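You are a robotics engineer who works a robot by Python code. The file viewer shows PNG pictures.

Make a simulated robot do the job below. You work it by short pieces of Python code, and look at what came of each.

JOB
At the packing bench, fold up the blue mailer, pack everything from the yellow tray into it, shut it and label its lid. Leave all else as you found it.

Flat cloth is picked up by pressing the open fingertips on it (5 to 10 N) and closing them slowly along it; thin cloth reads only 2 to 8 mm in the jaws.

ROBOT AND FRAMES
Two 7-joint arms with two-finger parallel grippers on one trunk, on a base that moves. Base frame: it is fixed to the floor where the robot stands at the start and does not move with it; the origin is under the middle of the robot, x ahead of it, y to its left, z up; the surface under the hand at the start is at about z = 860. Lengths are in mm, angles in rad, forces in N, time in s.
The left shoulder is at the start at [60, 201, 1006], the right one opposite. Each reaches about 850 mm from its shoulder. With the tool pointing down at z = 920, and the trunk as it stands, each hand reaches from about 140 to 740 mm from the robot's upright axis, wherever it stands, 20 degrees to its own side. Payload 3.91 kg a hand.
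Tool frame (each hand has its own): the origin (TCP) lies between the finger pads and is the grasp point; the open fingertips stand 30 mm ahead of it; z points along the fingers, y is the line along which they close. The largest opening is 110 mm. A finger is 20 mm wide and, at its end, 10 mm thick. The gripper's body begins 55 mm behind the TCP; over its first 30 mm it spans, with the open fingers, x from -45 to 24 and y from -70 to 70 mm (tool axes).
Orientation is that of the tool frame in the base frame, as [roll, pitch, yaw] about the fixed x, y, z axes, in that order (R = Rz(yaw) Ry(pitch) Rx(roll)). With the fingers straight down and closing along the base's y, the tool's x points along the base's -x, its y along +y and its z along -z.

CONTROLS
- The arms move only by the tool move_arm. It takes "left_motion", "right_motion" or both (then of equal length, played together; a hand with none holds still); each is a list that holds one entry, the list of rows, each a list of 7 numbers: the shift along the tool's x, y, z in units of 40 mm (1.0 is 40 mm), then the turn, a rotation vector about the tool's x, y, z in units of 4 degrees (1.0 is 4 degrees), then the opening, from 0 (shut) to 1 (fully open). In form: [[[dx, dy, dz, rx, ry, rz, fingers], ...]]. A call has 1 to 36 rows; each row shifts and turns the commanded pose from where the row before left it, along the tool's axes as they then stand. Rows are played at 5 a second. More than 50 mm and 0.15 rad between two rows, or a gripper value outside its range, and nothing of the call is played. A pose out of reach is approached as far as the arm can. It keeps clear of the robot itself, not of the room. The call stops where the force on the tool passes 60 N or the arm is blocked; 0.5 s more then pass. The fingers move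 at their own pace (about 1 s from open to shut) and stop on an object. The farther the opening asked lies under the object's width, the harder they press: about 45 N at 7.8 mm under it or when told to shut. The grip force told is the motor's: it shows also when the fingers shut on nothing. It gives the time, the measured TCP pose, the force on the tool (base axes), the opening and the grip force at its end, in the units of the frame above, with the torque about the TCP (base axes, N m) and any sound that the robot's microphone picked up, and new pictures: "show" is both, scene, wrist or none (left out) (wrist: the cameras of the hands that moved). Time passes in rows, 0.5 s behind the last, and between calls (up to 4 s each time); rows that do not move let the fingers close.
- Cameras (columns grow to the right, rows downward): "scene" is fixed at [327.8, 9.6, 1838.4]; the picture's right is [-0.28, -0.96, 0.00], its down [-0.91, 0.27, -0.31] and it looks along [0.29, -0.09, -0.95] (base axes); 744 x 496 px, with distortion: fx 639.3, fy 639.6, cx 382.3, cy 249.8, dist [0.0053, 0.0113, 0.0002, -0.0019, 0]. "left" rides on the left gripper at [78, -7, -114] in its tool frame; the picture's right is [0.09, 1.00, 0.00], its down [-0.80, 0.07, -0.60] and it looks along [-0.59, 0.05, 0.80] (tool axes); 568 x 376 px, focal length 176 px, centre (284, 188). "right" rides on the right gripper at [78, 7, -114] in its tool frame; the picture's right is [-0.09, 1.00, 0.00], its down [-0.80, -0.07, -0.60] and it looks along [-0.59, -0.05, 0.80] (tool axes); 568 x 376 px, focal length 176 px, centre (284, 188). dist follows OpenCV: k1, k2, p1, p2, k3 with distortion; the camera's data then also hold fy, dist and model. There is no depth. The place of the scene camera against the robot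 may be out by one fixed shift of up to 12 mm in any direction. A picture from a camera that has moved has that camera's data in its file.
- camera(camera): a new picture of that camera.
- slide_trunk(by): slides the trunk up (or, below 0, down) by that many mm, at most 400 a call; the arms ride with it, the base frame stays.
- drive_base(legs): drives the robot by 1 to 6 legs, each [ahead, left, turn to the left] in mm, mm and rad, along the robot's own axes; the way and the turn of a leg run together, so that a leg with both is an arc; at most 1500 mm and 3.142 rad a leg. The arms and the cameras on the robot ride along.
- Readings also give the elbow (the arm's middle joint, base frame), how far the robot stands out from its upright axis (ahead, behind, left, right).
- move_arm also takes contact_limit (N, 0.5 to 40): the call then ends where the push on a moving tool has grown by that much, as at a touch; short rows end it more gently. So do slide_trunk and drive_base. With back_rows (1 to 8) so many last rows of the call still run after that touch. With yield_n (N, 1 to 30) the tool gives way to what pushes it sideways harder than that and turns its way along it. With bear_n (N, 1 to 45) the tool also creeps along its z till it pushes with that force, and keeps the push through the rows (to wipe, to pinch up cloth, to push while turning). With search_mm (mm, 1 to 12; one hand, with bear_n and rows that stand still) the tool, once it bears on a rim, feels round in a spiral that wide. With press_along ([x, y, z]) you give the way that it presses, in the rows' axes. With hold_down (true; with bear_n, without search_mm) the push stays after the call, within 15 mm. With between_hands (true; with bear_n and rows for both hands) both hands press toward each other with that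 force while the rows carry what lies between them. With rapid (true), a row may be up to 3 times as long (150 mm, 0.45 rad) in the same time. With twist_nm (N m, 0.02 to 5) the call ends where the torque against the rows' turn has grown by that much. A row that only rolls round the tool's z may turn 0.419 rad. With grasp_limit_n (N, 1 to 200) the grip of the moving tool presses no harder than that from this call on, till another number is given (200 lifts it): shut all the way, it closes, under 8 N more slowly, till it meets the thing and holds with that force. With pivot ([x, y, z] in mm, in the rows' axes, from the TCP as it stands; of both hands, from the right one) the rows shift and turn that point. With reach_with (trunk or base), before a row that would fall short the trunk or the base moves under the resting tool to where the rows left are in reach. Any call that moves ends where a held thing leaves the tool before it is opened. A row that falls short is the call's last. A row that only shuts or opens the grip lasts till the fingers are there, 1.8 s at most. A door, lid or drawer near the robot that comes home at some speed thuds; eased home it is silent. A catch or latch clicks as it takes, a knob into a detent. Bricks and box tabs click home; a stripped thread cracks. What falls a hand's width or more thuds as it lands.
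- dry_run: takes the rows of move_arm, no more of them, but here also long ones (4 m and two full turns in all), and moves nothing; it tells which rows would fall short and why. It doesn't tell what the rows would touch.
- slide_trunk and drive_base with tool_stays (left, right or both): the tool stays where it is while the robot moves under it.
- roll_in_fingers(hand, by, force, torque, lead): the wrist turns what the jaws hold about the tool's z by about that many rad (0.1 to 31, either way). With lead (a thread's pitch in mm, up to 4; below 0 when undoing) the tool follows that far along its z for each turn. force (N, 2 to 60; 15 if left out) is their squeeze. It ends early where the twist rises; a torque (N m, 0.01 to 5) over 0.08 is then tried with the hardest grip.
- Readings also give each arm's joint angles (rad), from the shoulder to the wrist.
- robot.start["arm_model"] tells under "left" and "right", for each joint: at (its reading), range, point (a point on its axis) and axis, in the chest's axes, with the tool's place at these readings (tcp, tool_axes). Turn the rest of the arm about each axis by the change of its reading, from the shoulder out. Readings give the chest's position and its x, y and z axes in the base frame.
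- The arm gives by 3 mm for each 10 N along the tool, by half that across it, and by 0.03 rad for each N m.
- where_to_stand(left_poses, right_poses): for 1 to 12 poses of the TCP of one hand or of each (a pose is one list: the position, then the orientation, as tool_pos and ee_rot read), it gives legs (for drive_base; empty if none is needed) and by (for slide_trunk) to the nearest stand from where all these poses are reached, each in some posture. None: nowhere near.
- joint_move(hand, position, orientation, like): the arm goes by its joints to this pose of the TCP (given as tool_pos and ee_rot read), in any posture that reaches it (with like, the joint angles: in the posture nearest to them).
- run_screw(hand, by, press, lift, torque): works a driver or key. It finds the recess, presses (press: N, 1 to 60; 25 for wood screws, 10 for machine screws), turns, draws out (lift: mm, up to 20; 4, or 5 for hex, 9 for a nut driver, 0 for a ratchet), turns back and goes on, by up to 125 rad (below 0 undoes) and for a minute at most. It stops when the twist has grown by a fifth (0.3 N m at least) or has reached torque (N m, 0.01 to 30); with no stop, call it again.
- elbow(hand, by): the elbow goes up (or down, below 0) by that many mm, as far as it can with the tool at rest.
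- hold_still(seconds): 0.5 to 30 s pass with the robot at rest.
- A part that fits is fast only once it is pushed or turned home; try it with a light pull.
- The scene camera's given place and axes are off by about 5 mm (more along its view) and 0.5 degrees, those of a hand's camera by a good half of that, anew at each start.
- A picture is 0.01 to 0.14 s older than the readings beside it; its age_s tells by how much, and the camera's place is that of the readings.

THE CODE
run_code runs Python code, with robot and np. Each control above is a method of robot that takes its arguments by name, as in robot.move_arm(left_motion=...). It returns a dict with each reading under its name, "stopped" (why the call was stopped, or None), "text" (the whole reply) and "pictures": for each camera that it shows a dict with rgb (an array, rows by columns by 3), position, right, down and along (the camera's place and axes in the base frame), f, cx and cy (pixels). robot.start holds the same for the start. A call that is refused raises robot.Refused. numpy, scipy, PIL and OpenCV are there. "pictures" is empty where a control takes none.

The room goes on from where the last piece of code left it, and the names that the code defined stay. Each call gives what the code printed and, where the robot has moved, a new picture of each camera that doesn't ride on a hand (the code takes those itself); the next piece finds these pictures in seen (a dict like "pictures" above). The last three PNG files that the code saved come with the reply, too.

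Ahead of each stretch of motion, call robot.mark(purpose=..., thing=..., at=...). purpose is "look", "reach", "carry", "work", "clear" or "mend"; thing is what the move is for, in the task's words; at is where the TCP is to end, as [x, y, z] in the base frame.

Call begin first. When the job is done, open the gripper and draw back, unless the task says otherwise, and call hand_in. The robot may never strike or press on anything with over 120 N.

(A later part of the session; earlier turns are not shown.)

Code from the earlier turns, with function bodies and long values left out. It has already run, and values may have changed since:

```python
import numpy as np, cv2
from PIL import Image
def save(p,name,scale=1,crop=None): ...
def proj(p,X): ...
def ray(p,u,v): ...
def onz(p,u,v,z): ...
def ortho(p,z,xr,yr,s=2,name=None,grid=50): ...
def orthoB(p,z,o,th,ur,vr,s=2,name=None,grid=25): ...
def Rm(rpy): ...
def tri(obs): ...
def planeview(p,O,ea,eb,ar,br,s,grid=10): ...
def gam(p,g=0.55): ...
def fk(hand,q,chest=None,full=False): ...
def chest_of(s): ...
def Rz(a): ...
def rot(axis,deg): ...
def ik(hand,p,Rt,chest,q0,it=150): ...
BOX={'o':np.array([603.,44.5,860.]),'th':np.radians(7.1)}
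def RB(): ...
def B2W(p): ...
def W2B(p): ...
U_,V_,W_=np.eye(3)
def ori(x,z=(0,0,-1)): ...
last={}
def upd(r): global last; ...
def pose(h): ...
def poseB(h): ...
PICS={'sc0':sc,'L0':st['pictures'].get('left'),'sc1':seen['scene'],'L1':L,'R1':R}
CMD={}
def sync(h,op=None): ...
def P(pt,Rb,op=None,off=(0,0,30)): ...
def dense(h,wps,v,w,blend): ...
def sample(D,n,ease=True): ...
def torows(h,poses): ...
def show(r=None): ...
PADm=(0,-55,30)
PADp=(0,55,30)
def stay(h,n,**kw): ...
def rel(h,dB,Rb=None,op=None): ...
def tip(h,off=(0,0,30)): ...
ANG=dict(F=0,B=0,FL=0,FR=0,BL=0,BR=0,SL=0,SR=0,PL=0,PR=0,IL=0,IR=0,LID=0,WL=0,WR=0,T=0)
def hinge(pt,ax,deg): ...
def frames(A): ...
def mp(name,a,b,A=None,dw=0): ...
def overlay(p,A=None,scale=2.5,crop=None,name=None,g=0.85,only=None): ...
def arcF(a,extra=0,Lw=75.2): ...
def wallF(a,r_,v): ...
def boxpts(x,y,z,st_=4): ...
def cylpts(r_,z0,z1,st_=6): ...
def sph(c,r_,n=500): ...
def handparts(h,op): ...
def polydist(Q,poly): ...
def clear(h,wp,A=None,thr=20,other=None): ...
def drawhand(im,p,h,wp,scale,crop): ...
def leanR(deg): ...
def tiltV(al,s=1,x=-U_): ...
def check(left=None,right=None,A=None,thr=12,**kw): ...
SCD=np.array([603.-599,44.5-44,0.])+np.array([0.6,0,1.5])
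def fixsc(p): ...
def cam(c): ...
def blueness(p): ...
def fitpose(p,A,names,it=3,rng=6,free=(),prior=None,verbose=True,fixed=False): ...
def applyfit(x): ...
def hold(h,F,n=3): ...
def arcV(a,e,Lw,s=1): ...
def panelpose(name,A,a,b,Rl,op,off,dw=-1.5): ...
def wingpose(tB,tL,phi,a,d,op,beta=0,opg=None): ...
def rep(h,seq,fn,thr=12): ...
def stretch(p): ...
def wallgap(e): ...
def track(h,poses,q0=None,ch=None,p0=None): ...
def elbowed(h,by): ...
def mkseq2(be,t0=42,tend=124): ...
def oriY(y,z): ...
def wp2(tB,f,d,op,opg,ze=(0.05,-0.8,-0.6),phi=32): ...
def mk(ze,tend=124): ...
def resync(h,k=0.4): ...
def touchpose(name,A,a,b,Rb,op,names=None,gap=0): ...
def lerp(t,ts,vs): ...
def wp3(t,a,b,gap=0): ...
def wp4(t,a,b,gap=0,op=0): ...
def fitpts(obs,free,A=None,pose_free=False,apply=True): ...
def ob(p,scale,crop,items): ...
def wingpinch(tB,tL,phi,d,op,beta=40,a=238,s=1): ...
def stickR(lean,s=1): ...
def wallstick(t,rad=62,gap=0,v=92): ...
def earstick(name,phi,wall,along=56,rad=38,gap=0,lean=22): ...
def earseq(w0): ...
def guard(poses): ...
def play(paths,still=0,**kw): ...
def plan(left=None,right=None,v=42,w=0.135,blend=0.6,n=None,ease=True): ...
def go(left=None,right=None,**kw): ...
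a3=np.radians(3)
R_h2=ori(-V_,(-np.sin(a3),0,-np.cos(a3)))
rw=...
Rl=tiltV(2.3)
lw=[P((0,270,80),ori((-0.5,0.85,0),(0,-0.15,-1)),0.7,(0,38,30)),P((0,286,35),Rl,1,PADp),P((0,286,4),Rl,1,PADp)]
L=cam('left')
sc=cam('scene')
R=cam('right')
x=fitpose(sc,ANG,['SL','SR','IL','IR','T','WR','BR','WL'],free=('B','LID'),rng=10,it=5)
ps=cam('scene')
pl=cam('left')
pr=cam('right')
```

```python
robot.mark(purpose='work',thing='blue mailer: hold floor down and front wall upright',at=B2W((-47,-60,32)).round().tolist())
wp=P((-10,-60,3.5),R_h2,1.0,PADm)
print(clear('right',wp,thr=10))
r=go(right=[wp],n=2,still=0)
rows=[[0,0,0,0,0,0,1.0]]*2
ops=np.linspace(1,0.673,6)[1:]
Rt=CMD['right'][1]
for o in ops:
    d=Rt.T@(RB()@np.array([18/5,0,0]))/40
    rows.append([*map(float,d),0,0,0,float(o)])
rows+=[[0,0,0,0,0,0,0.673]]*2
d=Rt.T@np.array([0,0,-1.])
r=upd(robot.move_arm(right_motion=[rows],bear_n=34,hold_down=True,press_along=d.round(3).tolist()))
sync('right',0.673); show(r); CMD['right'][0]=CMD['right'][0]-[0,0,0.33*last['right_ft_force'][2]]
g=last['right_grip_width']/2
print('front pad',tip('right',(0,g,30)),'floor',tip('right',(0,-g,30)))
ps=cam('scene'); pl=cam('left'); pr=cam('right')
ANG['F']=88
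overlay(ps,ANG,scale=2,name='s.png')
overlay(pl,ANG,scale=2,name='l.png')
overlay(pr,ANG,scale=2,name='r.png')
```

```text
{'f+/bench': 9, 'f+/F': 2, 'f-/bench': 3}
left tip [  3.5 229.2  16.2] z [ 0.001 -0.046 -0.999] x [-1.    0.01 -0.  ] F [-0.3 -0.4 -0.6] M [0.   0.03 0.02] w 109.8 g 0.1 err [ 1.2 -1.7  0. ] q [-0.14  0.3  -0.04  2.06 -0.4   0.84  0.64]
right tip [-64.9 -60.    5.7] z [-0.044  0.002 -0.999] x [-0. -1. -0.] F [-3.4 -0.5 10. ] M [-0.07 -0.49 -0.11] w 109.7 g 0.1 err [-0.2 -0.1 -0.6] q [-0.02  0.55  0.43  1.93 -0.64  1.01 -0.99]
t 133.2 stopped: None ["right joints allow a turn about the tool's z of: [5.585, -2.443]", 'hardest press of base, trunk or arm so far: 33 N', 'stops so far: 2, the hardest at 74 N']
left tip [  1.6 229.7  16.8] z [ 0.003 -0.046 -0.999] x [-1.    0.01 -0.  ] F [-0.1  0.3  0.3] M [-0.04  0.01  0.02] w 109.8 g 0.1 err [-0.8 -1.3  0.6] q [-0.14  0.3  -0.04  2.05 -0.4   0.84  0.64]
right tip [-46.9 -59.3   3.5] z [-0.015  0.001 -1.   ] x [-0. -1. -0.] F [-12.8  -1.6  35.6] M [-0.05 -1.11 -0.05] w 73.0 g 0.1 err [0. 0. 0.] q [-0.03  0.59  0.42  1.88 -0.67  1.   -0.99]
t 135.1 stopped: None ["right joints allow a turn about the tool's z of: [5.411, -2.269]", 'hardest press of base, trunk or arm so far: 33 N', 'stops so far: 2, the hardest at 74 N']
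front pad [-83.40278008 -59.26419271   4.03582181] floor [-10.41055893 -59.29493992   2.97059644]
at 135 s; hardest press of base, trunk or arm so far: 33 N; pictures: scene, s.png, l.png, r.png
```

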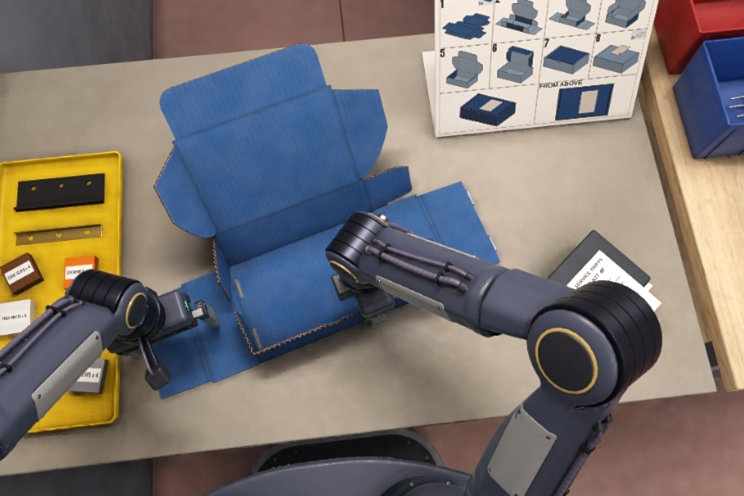

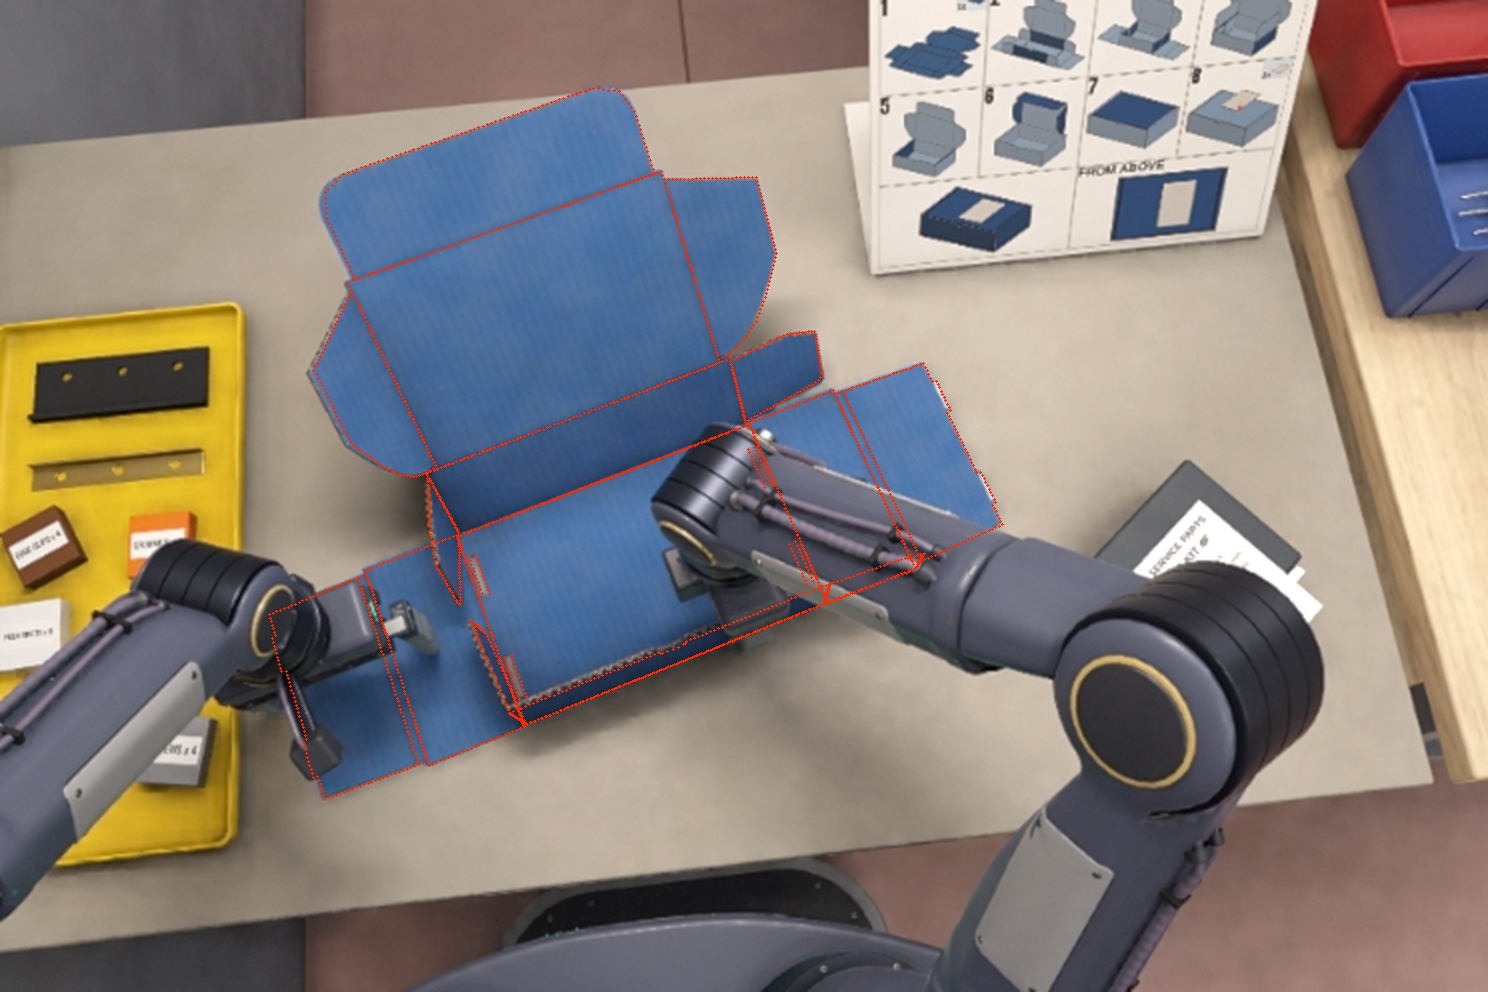

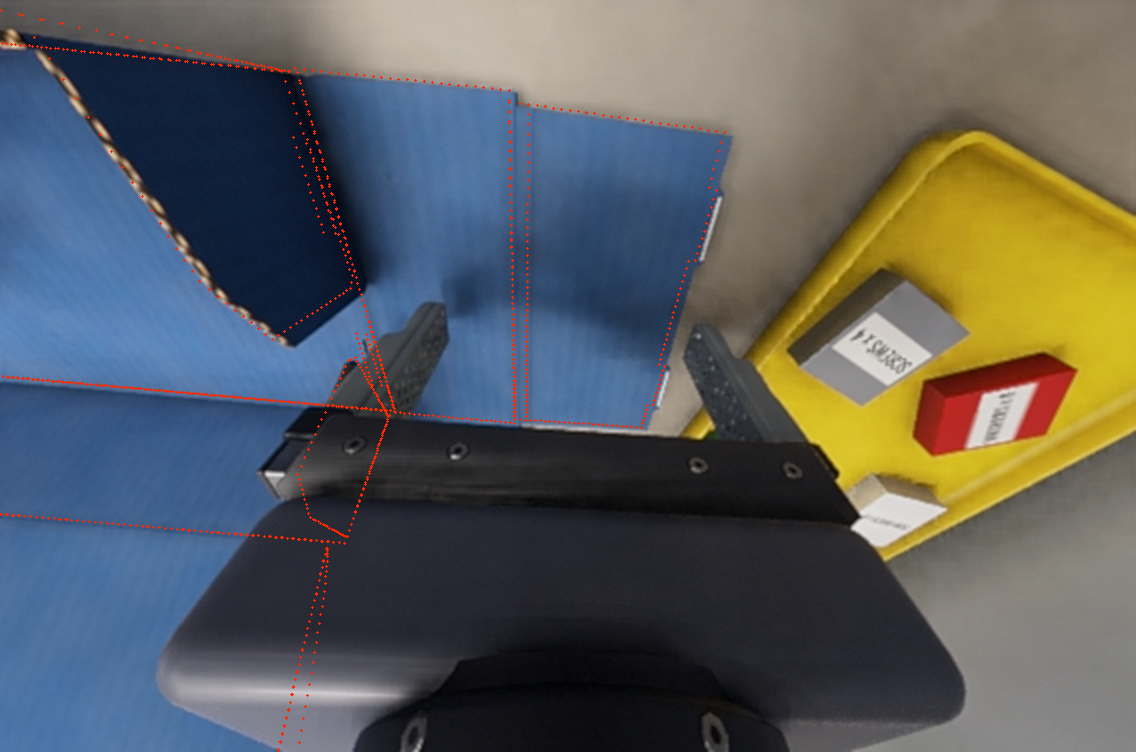

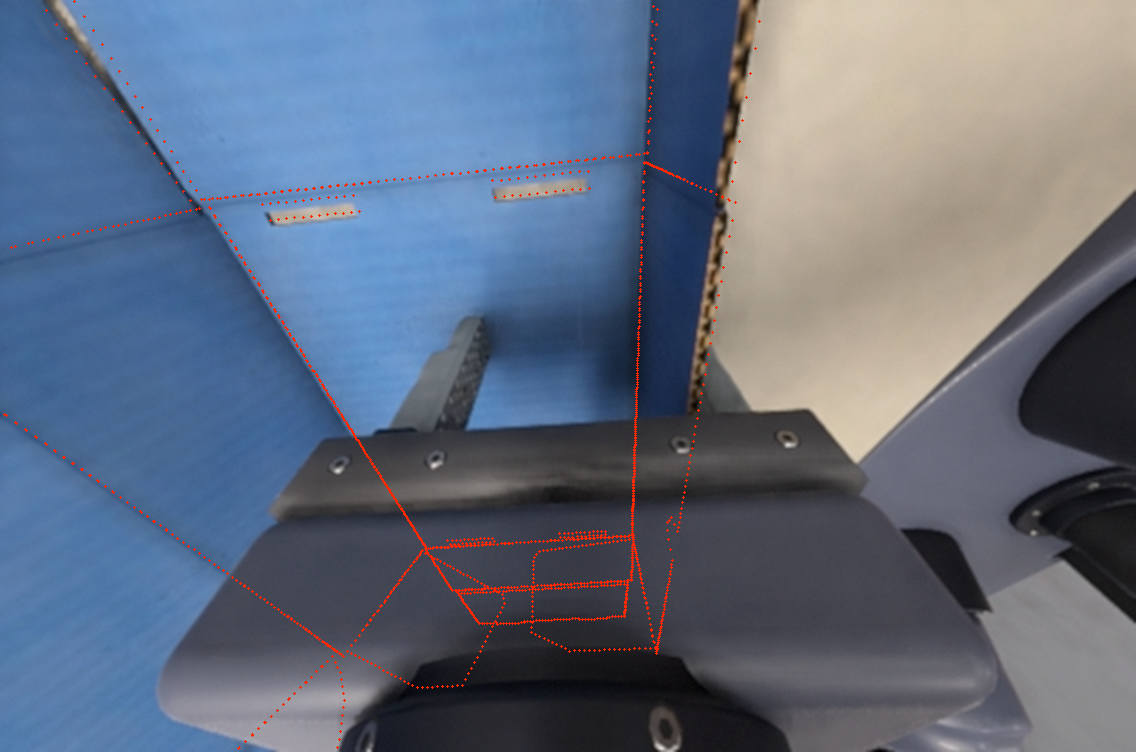

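```python
ANG['F']=91
x=fitpose(pl,ANG,['SL','IL','PL']); 
x2=fitpose(ps,ANG,['SL','IL','SR','IR','T','WR','LID'],free=('B','LID'))
print('left PADp',tip('left',PADp), 'CMD', W2B(CMD['left'][0]+CMD['left'][1]@np.array(PADp,float)))
overlay(pl,ANG,scale=5,crop=(230,40,400,230),name='l.png')
print(wallgap(np.array(last['left_elbow'])))
```

```text
fit 58 pts du,dv,dth [ 0.2   3.7  -0.16] {} med 0.26
fit 192 pts du,dv,dth [0.88 0.42 0.08] {'B': np.float64(65.9), 'LID': np.float64(-13.8)} med 0.26
left PADp [  2.09405482 284.59816722  14.3245938 ] CMD [  2.48115389 286.08417062  14.        ]
168.9855
at 135 s; hardest press of base, trunk or arm so far: 33 N; pictures: l.png
```

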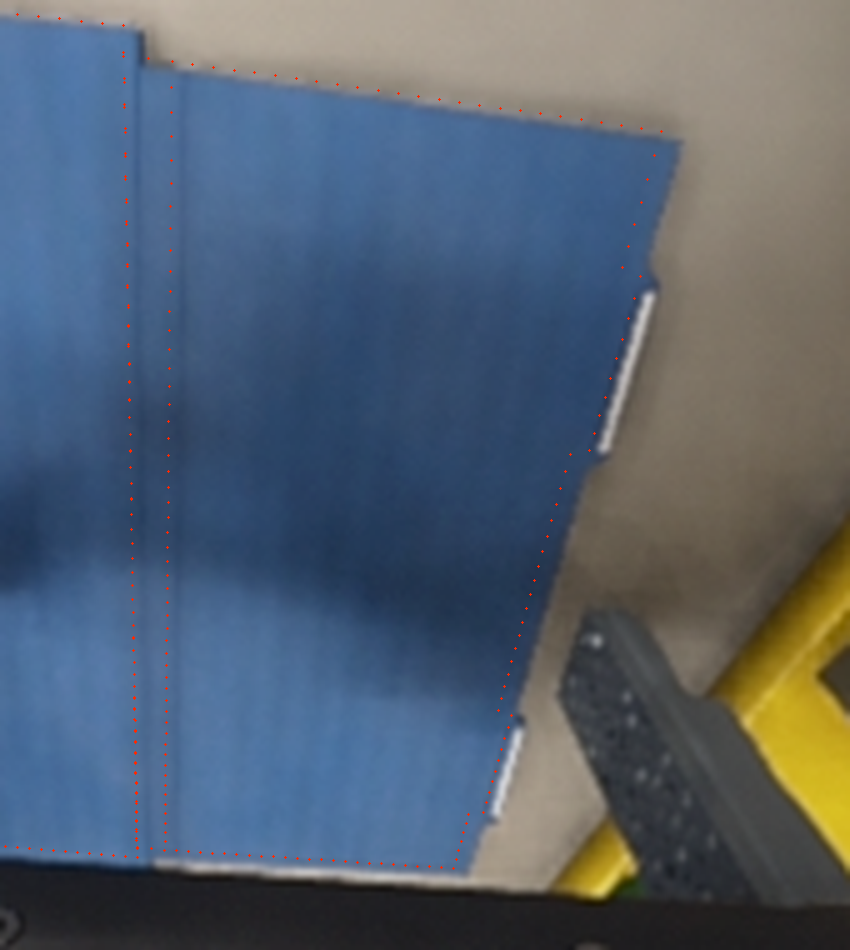

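```python
def fingerlay(p,h,scale=6,crop=(200,135,400,230),name='f.png',g=0.6):
    im=gam(p,g)['rgb'][crop[1]:crop[3],crop[0]:crop[2]]
    im=np.array(Image.fromarray(im).resize((int(im.shape[1]*scale),int(im.shape[0]*scale)),Image.LANCZOS))
    pp,Rt=pose(h); gw=last[h+'_grip_width']/2
    for s in (1,-1):
        for x in (10,-10):
            for y in (gw,gw+10):
                for z in np.arange(30,0,-3):
                    u,v=(proj(p,pp+Rt@np.array([x,s*y,z]))[0]+0.5-crop[:2])*scale-0.5
                    cv2.circle(im,(int(u),int(v)),3 if z==30 else 1,(255,40,0) if y==gw else (0,255,0),-1)
    Image.fromarray(im).save(name)
fingerlay(pl,'left')
```

```text
at 135 s; hardest press of base, trunk or arm so far: 33 N; pictures: f.png
```

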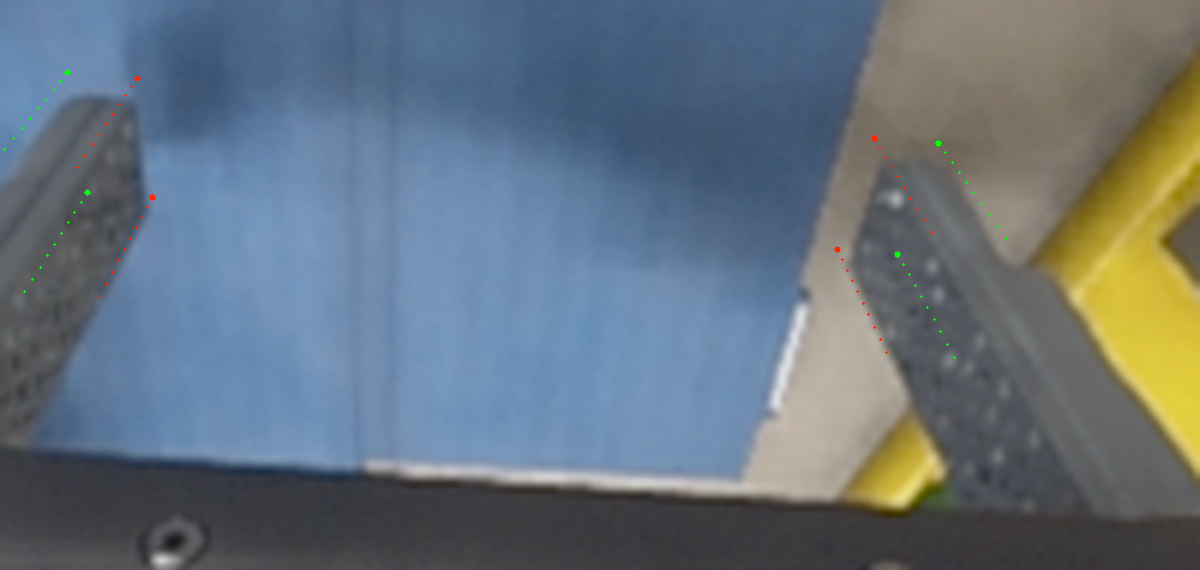

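```python
robot.mark(purpose='reach',thing='blue mailer: left inner wall edge',at=B2W((-5,223,31)).round().tolist())
seq=[(0,288.5,7),(-4,288.5,0),(-5,287,-1.8),(-5,281,-1.8),(-5,276.5,-1.8)]
r=play({'left':[P(s,Rl,1.0,PADp) for s in seq]})
print(tip('left',PADp))
```

```text
left tip [ -5.6 227.1   2.2] z [ 0.003 -0.028 -1.   ] x [-1.    0.01 -0.  ] F [ 2.3 14.7  3.4] M [ 0.61 -0.19 -0.01] w 109.9 g 0.1 err [-0.7  5.2  1.8] q [-0.16  0.34 -0.05  2.09 -0.44  0.79  0.69]
right tip [-46.7 -59.3   3.6] z [-0.016 -0.003 -1.   ] x [-0. -1.  0.] F [-13.4  -6.4  34.6] M [-0.12 -1.05 -0.04] w 72.9 g 0.0 err [ 0.2  0.1 11.8] q [-0.03  0.59  0.42  1.88 -0.67  1.   -0.99]
t 136.3 stopped: None ["left joints allow a turn about the tool's z of: [4.363, -3.665]", 'hardest press of base, trunk or arm so far: 33 N', 'stops so far: 2, the hardest at 74 N']
[ -5.23339283 282.12523243   0.69415799]
at 136 s; hardest press of base, trunk or arm so far: 33 N; pictures: scene
```

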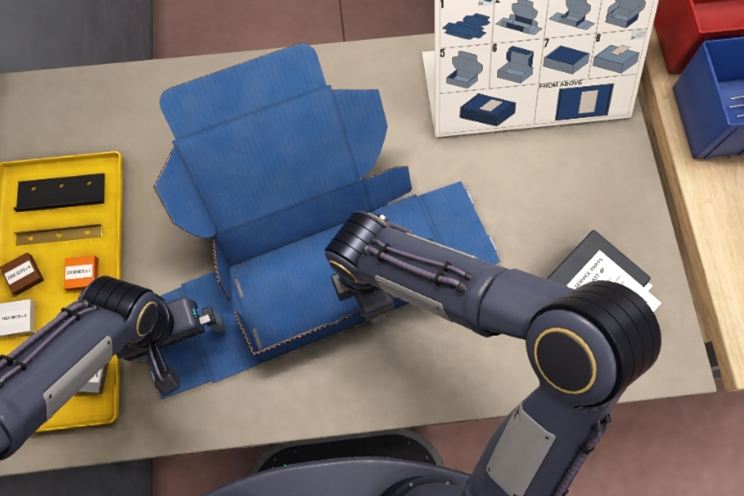

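```python
robot.mark(purpose='work',thing='blue mailer: fold left inner wall up',at=B2W((-5,208,92)).round().tolist())
S0=np.array([-5,276.5,-1.8]); Lw=76
seq=[S0+arcV(a,0,Lw)+[0,0,up] for a,up in ((1.5,1.5),(4.5,2),(8.5,2.2),(13,2.4),(19,2.5),(25,2.5))]
r=play({'left':[P(s,Rl,1.0,PADp) for s in seq]},show='wrist')
print(tip('left',PADp))
pl=r['pictures']['left']
overlay(pl,dict(ANG,PL=12,IL=12),scale=2,name='l.png')
```

```text
left tip [ -5.1 218.9  37.5] z [ 0.004 -0.022 -1.   ] x [-1.    0.01 -0.  ] F [ 1.2 11.4  3.5] M [ 0.58 -0.07  0.  ] w 109.8 g 0.3 err [-0.2  3.9  2.5] q [-0.2   0.28 -0.02  2.04 -0.4   0.92  0.7 ]
right tip [-46.4 -60.9   2.9] z [-0.014 -0.003 -1.   ] x [-0. -1.  0.] F [-9.8 -4.4 33.6] M [-0.09 -1.1  -0.04] w 73.4 g 0.0 err [ 0.4 -1.5 11.1] q [-0.03  0.59  0.42  1.88 -0.67  1.   -0.99]
t 137.9 stopped: None ["left joints allow a turn about the tool's z of: [4.363, -3.665]", 'hardest press of base, trunk or arm so far: 33 N', 'stops so far: 2, the hardest at 74 N']
[ -4.6983046  273.91092436  36.31973915]
at 138 s; hardest press of base, trunk or arm so far: 33 N; pictures: scene, l.png
```

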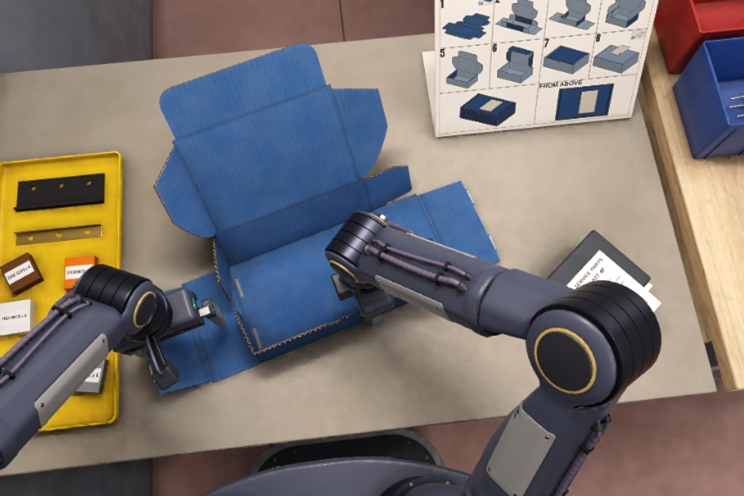

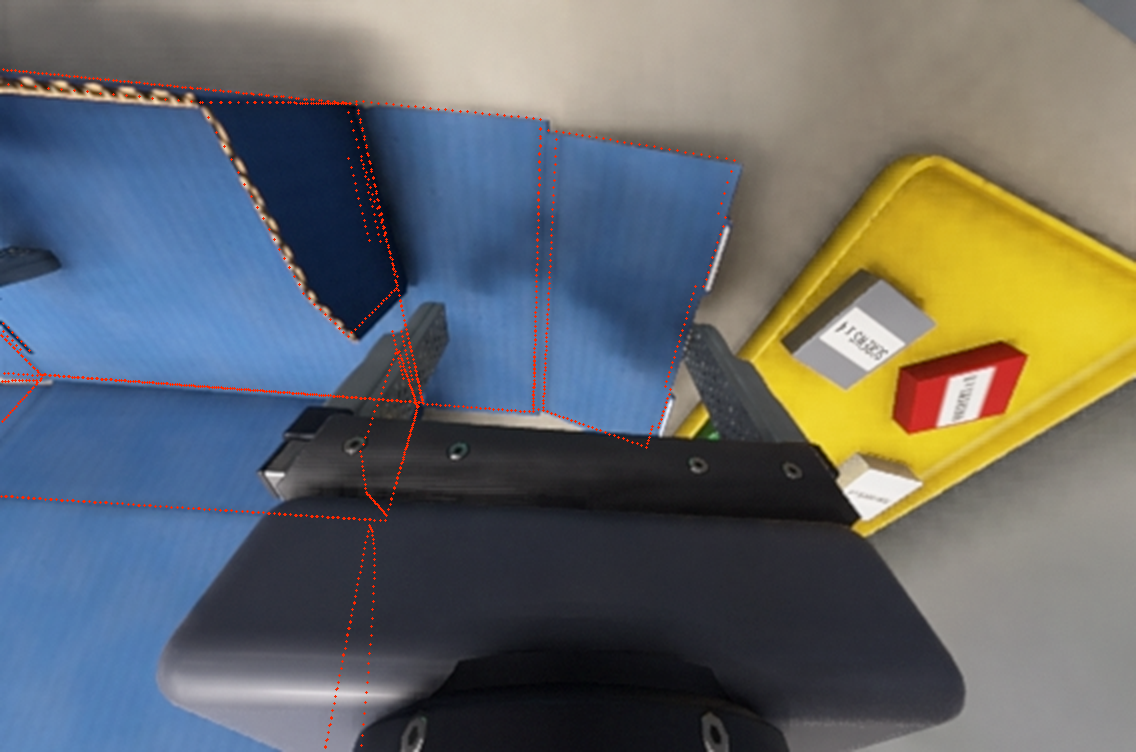

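```python
x=fitpose(pl,dict(ANG,PL=14,IL=14),['SL','IL'],free=('IL',))
seq=[(S0+arcV(a,0,Lw)+[0,0,2.3],al) for a,al in ((31,4),(37,6.5),(43,9))]
ps_=[P(s,tiltV(al),1.0,PADp) for s,al in seq]
t0=W2B(ps_[-1][0]); print(t0)
t1=np.array([-5,208.5,83])
for f,o in ((0.0,0.8),(0.05,0.6),(0.25,0.4),(0.55,0.2),(0.85,0.0),(1,0.0),(1,0),(1,0)):
    ps_.append(P(t0+(t1-t0)*f,tiltV(9*(1-f)),o,(0,0,0)))
for p_ in ps_[:5]: print(clear('left',p_,dict(ANG,PL=20,IL=20),thr=10))
r=play({'left':ps_},show='wrist',grasp_limit_n=25)
pl=r['pictures']['left']
ANG.update(PL=45,IL=45)
overlay(pl,ANG,scale=2,name='l.png')
```

```text
fit 67 pts du,dv,dth [1.69 4.33 0.46] {'IL': np.float64(23.7)} med 0.81
[ -5.         206.45305654  90.56642116]
{'f+/IL': 2}
{'f+/IL': -1}
{'f+/IL': 0}
{'f+/IL': 6}
{}
left tip [ -6.  216.1  64.5] z [ 0.01   0.042 -0.999] x [-1.   -0.   -0.01] F [ 2.3 16.4 26.4] M [ 1.23 -0.04 -0.1 ] w 55.8 g 8.8 err [-1.3  6.4 11.5] q [-0.26  0.26 -0.01  1.98 -0.44  1.05  0.77]
right tip [-46.5 -60.9   2.8] z [-0.014 -0.004 -1.   ] x [-0. -1.  0.] F [-8.  -5.2 32.8] M [-0.07 -1.13 -0.1 ] w 73.5 g 0.0 err [ 0.3 -1.4 11. ] q [-0.03  0.59  0.41  1.88 -0.67  0.99 -0.98]
t 141.6 stopped: None ["left joints allow a turn about the tool's z of: [4.363, -3.665]", 'hardest press of base, trunk or arm so far: 33 N', 'stops so far: 2, the hardest at 74 N']
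at 142 s; hardest press of base, trunk or arm so far: 33 N; pictures: scene, l.png
```

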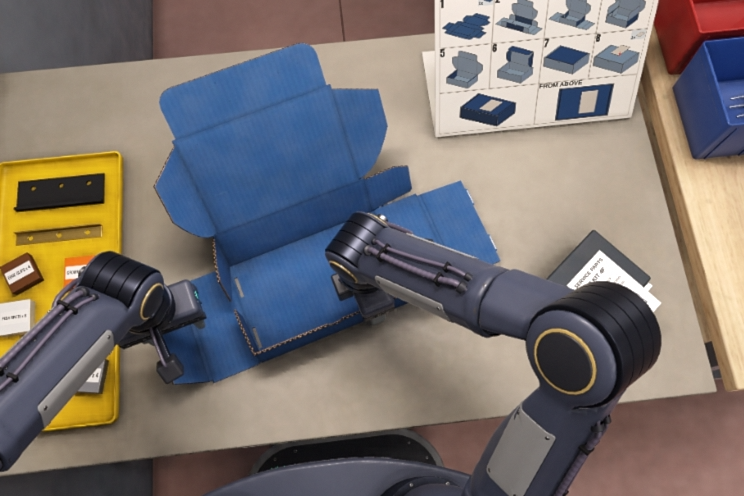

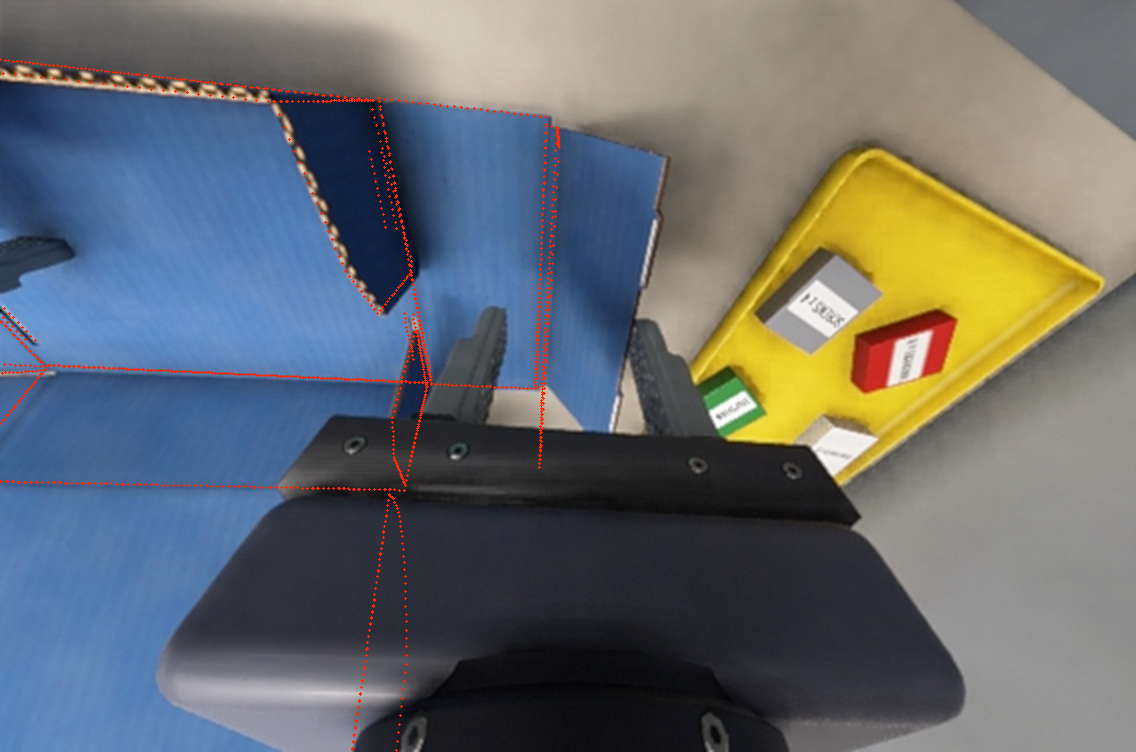

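```python
robot.mark(purpose='mend',thing='blue mailer: get the pad behind the left inner wall',at=B2W((-5,240,62)).round().tolist())
off88=(0,44,30)
ps_=[P((-5,222,64),tiltV(2),0.8),P((-5,236,62),tiltV(5),0.8),P((-5,282,50),tiltV(8),0.8,off88),P((-5,281,33),tiltV(10),0.8,off88),P((-5,278,23),tiltV(10),0.8,off88)]
r=play({'left':ps_},show='wrist')
pl=r['pictures']['left']
ANG.update(PL=17,IL=17)
overlay(pl,ANG,scale=2,name='l.png')
print(wallgap(np.array(last['left_elbow'])))
```

```text
left tip [ -4.2 233.6  32.1] z [-0.    -0.177 -0.984] x [-1.    0.01 -0.  ] F [0.5 0.3 0.5] M [ 0.    0.03 -0.01] w 87.8 g 0.1 err [ 0.8 -1.   1.4] q [-0.06  0.22 -0.04  2.09 -0.23  0.81  0.44]
right tip [-46.3 -60.9   2.9] z [-0.016 -0.002 -1.   ] x [-0. -1.  0.] F [-10.2  -3.4  33.8] M [-0.09 -1.1  -0.06] w 73.0 g 0.1 err [ 0.6 -1.6 11.1] q [-0.03  0.59  0.42  1.88 -0.67  1.   -0.98]
t 143.8 stopped: None ["left joints allow a turn about the tool's z of: [3.665, -3.84]", 'hardest press of base, trunk or arm so far: 33 N', 'stops so far: 2, the hardest at 74 N']
157.28450000000004
at 144 s; hardest press of base, trunk or arm so far: 33 N; pictures: scene, l.png
```

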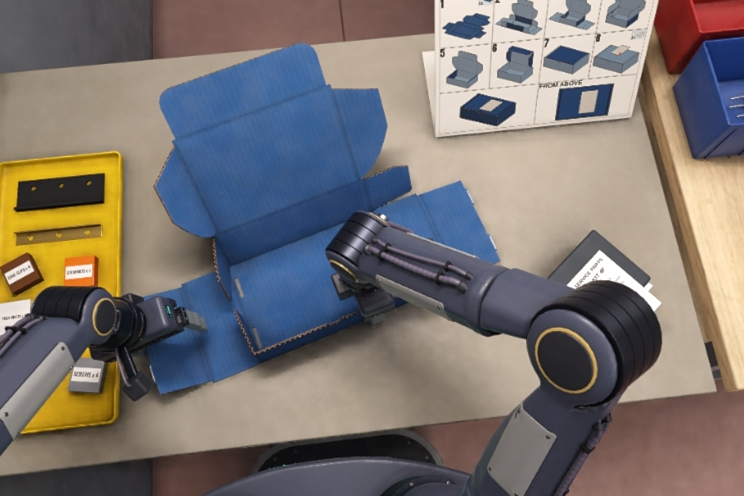

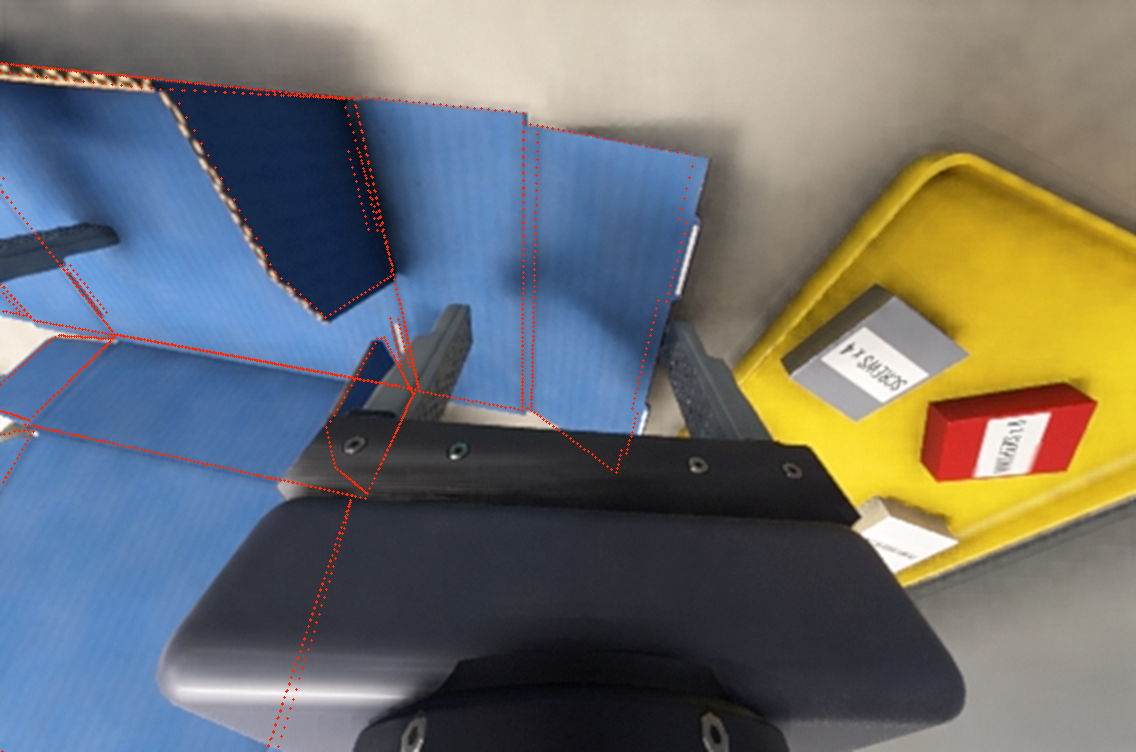

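```python
x=fitpose(pl,dict(ANG,PL=15,IL=15),['SL','IL'],free=('IL',))
robot.mark(purpose='work',thing='blue mailer: stand the left inner wall up and pinch it',at=B2W((-5,209,80)).round().tolist())
ps_=[]
for a,dn,al in ((34,16,10),(42,16.5,11),(50,18,12),(57,20,12)):
    ar=np.radians(a); ps_.append(P((-5,207+76*np.cos(ar)-2,1.3+76*np.sin(ar)-dn),tiltV(al),0.8,off88))
t0=W2B(ps_[-1][0]); print(t0)
t1=np.array([-5,209.5,81])
for f,o in ((0.0,0.6),(0.05,0.4),(0.3,0.2),(0.65,0.0),(1,0.0),(1,0.0),(1,0)):
    ps_.append(P(t0+(t1-t0)*f,tiltV(12*(1-f)),o,(0,0,0)))
for p_ in ps_[:5]: print(clear('left',p_,dict(ANG,PL=20,IL=20),thr=10))
r=play({'left':ps_},show='wrist',grasp_limit_n=25)
pl=r['pictures']['left']
ANG.update(PL=45,IL=45)
overlay(pl,ANG,scale=2,name='l.png')
```

```text
fit 62 pts du,dv,dth [0.58 1.92 0.19] {'IL': np.float64(13.3)} med 0.52
[ -5.         209.59142295  83.53150558]
{'f+/IL': 8}
{'f+/IL': 0}
{'f+/IL': -1}
{'f+/IL': -1}
{'f+/IL': 6}
left tip [ -5.4 208.3  52.6] z [-0.001 -0.001 -1.   ] x [-1.  0.  0.] F [1.3 2.3 2.2] M [-0.01 -0.02  0.  ] w 27.4 g 0.9 err [-0.4 -1.2  1.6] q [-0.25  0.28 -0.02  2.   -0.4   0.99  0.74]
right tip [-46.1 -60.9   2.9] z [-0.016 -0.002 -1.   ] x [-0. -1.  0.] F [-10.2  -2.8  33. ] M [-0.05 -1.08 -0.08] w 73.0 g 0.0 err [ 0.8 -1.5 11.1] q [-0.03  0.59  0.42  1.88 -0.67  1.   -0.98]
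t 147.8 stopped: None ["left joints allow a turn about the tool's z of: [4.363, -3.665]", 'hardest press of base, trunk or arm so far: 33 N', 'stops so far: 2, the hardest at 74 N']
at 148 s; hardest press of base, trunk or arm so far: 33 N; pictures: scene, l.png
```

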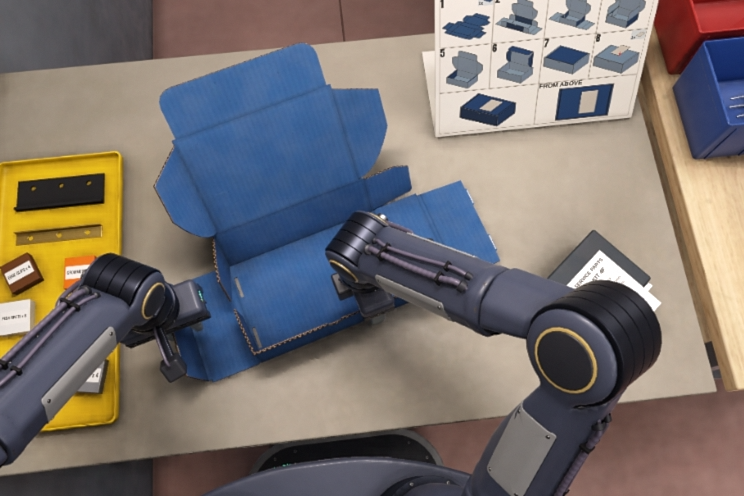

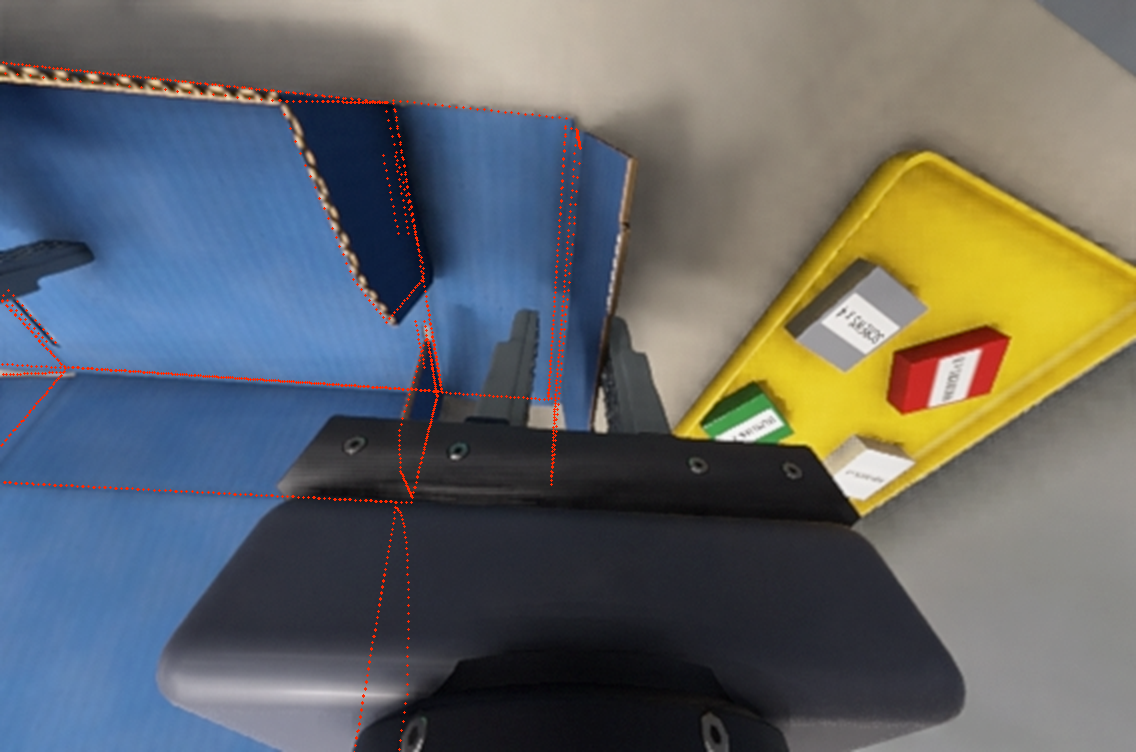

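```python
r=play({'left':[tuple(CMD['left'])]*2},show='wrist',grasp_limit_n=200)
pl=r['pictures']['left']
overlay(pl,ANG,scale=2,name='l.png')
```

```text
left tip [ -3.5 207.9  52. ] z [ 0.003 -0.001 -1.   ] x [-1. -0. -0.] F [-1.3  4.3  0.3] M [ 0.18 -0.09  0.24] w 2.0 g 45.2 err [ 1.4 -1.6  1. ] q [-0.25  0.28 -0.03  2.   -0.4   0.99  0.75]
right tip [-46.1 -60.8   2.9] z [-0.016 -0.002 -1.   ] x [-0. -1.  0.] F [-10.8  -3.2  34.1] M [-0.12 -1.09 -0.1 ] w 73.0 g 0.0 err [ 0.9 -1.4 11.1] q [-0.03  0.59  0.42  1.88 -0.67  1.   -0.98]
t 149.4 stopped: None ["left joints allow a turn about the tool's z of: [4.363, -3.665]", 'hardest press of base, trunk or arm so far: 33 N', 'stops so far: 2, the hardest at 74 N']
at 149 s; hardest press of base, trunk or arm so far: 33 N; pictures: scene, l.png
```

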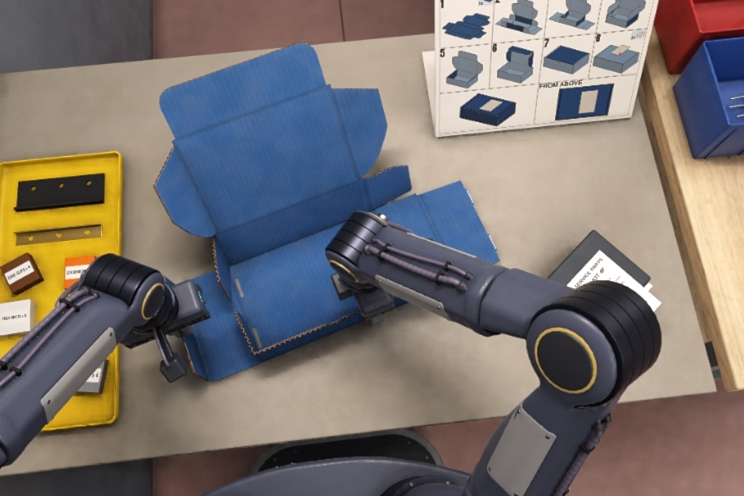

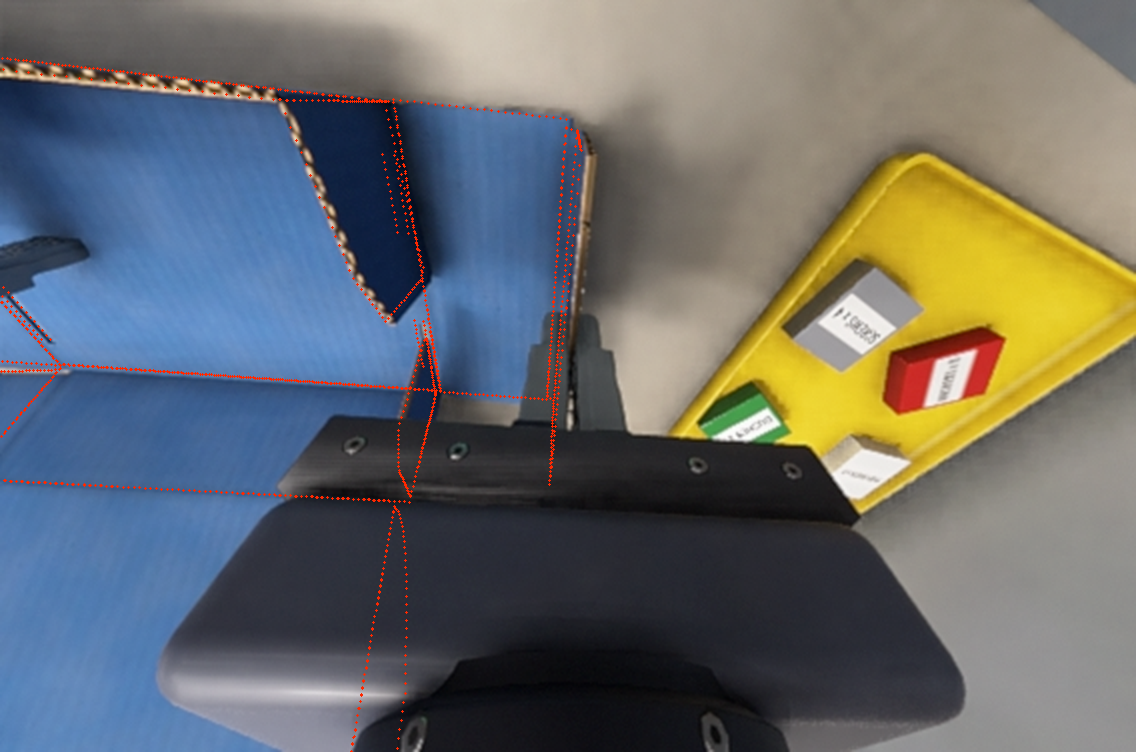

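```python
applyfit([0.5,1.9,0.15])
def Tw(): 
    T=np.eye(4); T[:3,:3]=RB(); T[:3,3]=BOX['o']; return T
def carried(name,A0,A,wp,op=None):
    "hand pose wp, fixed to panel name at angles A0, for angles A"
    M=Tw()@frames(A)[name]@np.linalg.inv(frames(A0)[name])@np.linalg.inv(Tw())
    return (M[:3,:3]@wp[0]+M[:3,3],M[:3,:3]@wp[1],wp[2] if op is None else op)
A0=dict(ANG); wp0=(pose('left')[0],CMD['left'][1],0.0)
def sideup(s,tl):
    A=dict(ANG,SL=s,PL=(90-s+tl)/2,IL=(90-s+tl)/2); return carried('IL',A0,A,wp0),A
seq=[(3,0),(9,0.5),(17,1),(26,2),(36,3),(46,4),(56,5.5),(66,7),(75,8.5),(82,9.5),(86,10)]
ps_=rep('left',seq,sideup,thr=25)
```

```text
[3 0] wrist [ -4. 206. 291.] {'f+/IL': -1, 'f-/IL': -1} {'f+/F': 1, 'body/F': 6}
[9.  0.5] wrist [ -4. 202. 299.] {'f+/IL': -1, 'f-/IL': -1} {'f+/F': 1, 'body/F': 6}
[17  1] wrist [ -4. 197. 310.] {'f+/IL': -1, 'f-/IL': -1} {'f+/F': 1, 'body/F': 6}
[26  2] wrist [ -4. 187. 321.] {'f+/IL': -1, 'f-/IL': -1} {'f+/F': 1, 'body/F': 6}
[36  3] wrist [ -4. 175. 332.] {'f+/IL': -1, 'f-/IL': -1} {'f+/F': 1, 'body/F': 6}
[46  4] wrist [ -4. 161. 342.] {'f+/IL': -1, 'f-/IL': -1} {'f+/F': 1, 'body/F': 6}
[56.   5.5] wrist [ -4. 143. 350.] {'f+/IL': -1, 'f-/IL': -1} {'f+/F': 1, 'body/F': 6}
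[66  7] wrist [ -4. 123. 356.] {'f+/IL': -1, 'f-/IL': -1} {'f+/F': 1, 'body/F': 6}
[75.   8.5] wrist [ -4. 104. 359.] {'f+/IL': -1, 'f-/IL': -1} {'f+/F': 1, 'body/F': 6}
[82.   9.5] wrist [ -4.  90. 360.] {'f+/IL': -1, 'f-/IL': -1} {'f+/F': 1, 'body/F': 6}
[86 10] wrist [ -4.  82. 360.] {'f+/IL': -1, 'f-/IL': -1} {'f+/F': 1, 'body/F': 6}
at 149 s; hardest press of base, trunk or arm so far: 33 N; pictures: none, as the robot has not moved
```

```python
robot.mark(purpose='work',thing='blue mailer: raise left side wall',at=ps_[-1][0].round().tolist())
r=play({'left':ps_},show='wrist')
pl=r['pictures']['left']
ANG.update(SL=86,PL=7,IL=7,FL=88,BL=88)
overlay(pl,ANG,scale=2,name='l.png')
overlay(cam('scene'),ANG,scale=3.5,crop=(120,150,420,400),name='s.png')
```

```text
left tip [ -3.2 122.7 125.9] z [ 0.002  0.177 -0.984] x [-1.  0. -0.] F [ 3.5  0.8 -7.7] M [ 0.05 -0.18  0.22] w 2.0 g 45.2 err [ 0.3  0.  -2.8] q [-0.5   0.45  0.05  1.65 -0.44  1.4   0.99]
right tip [-46.4 -61.2   2.9] z [-0.015  0.    -1.   ] x [-0.01 -1.   -0.  ] F [-9.9 -2.9 34.4] M [-0.03 -1.11 -0.13] w 73.0 g 0.1 err [ 1.2 -0.1 11.1] q [-0.03  0.59  0.42  1.88 -0.67  1.   -0.98]
t 152.0 stopped: None ["left joints allow a turn about the tool's z of: [4.538, -3.316]", 'hardest press of base, trunk or arm so far: 33 N', 'stops so far: 2, the hardest at 74 N']
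at 152 s; hardest press of base, trunk or arm so far: 33 N; pictures: scene, l.png, s.png
```

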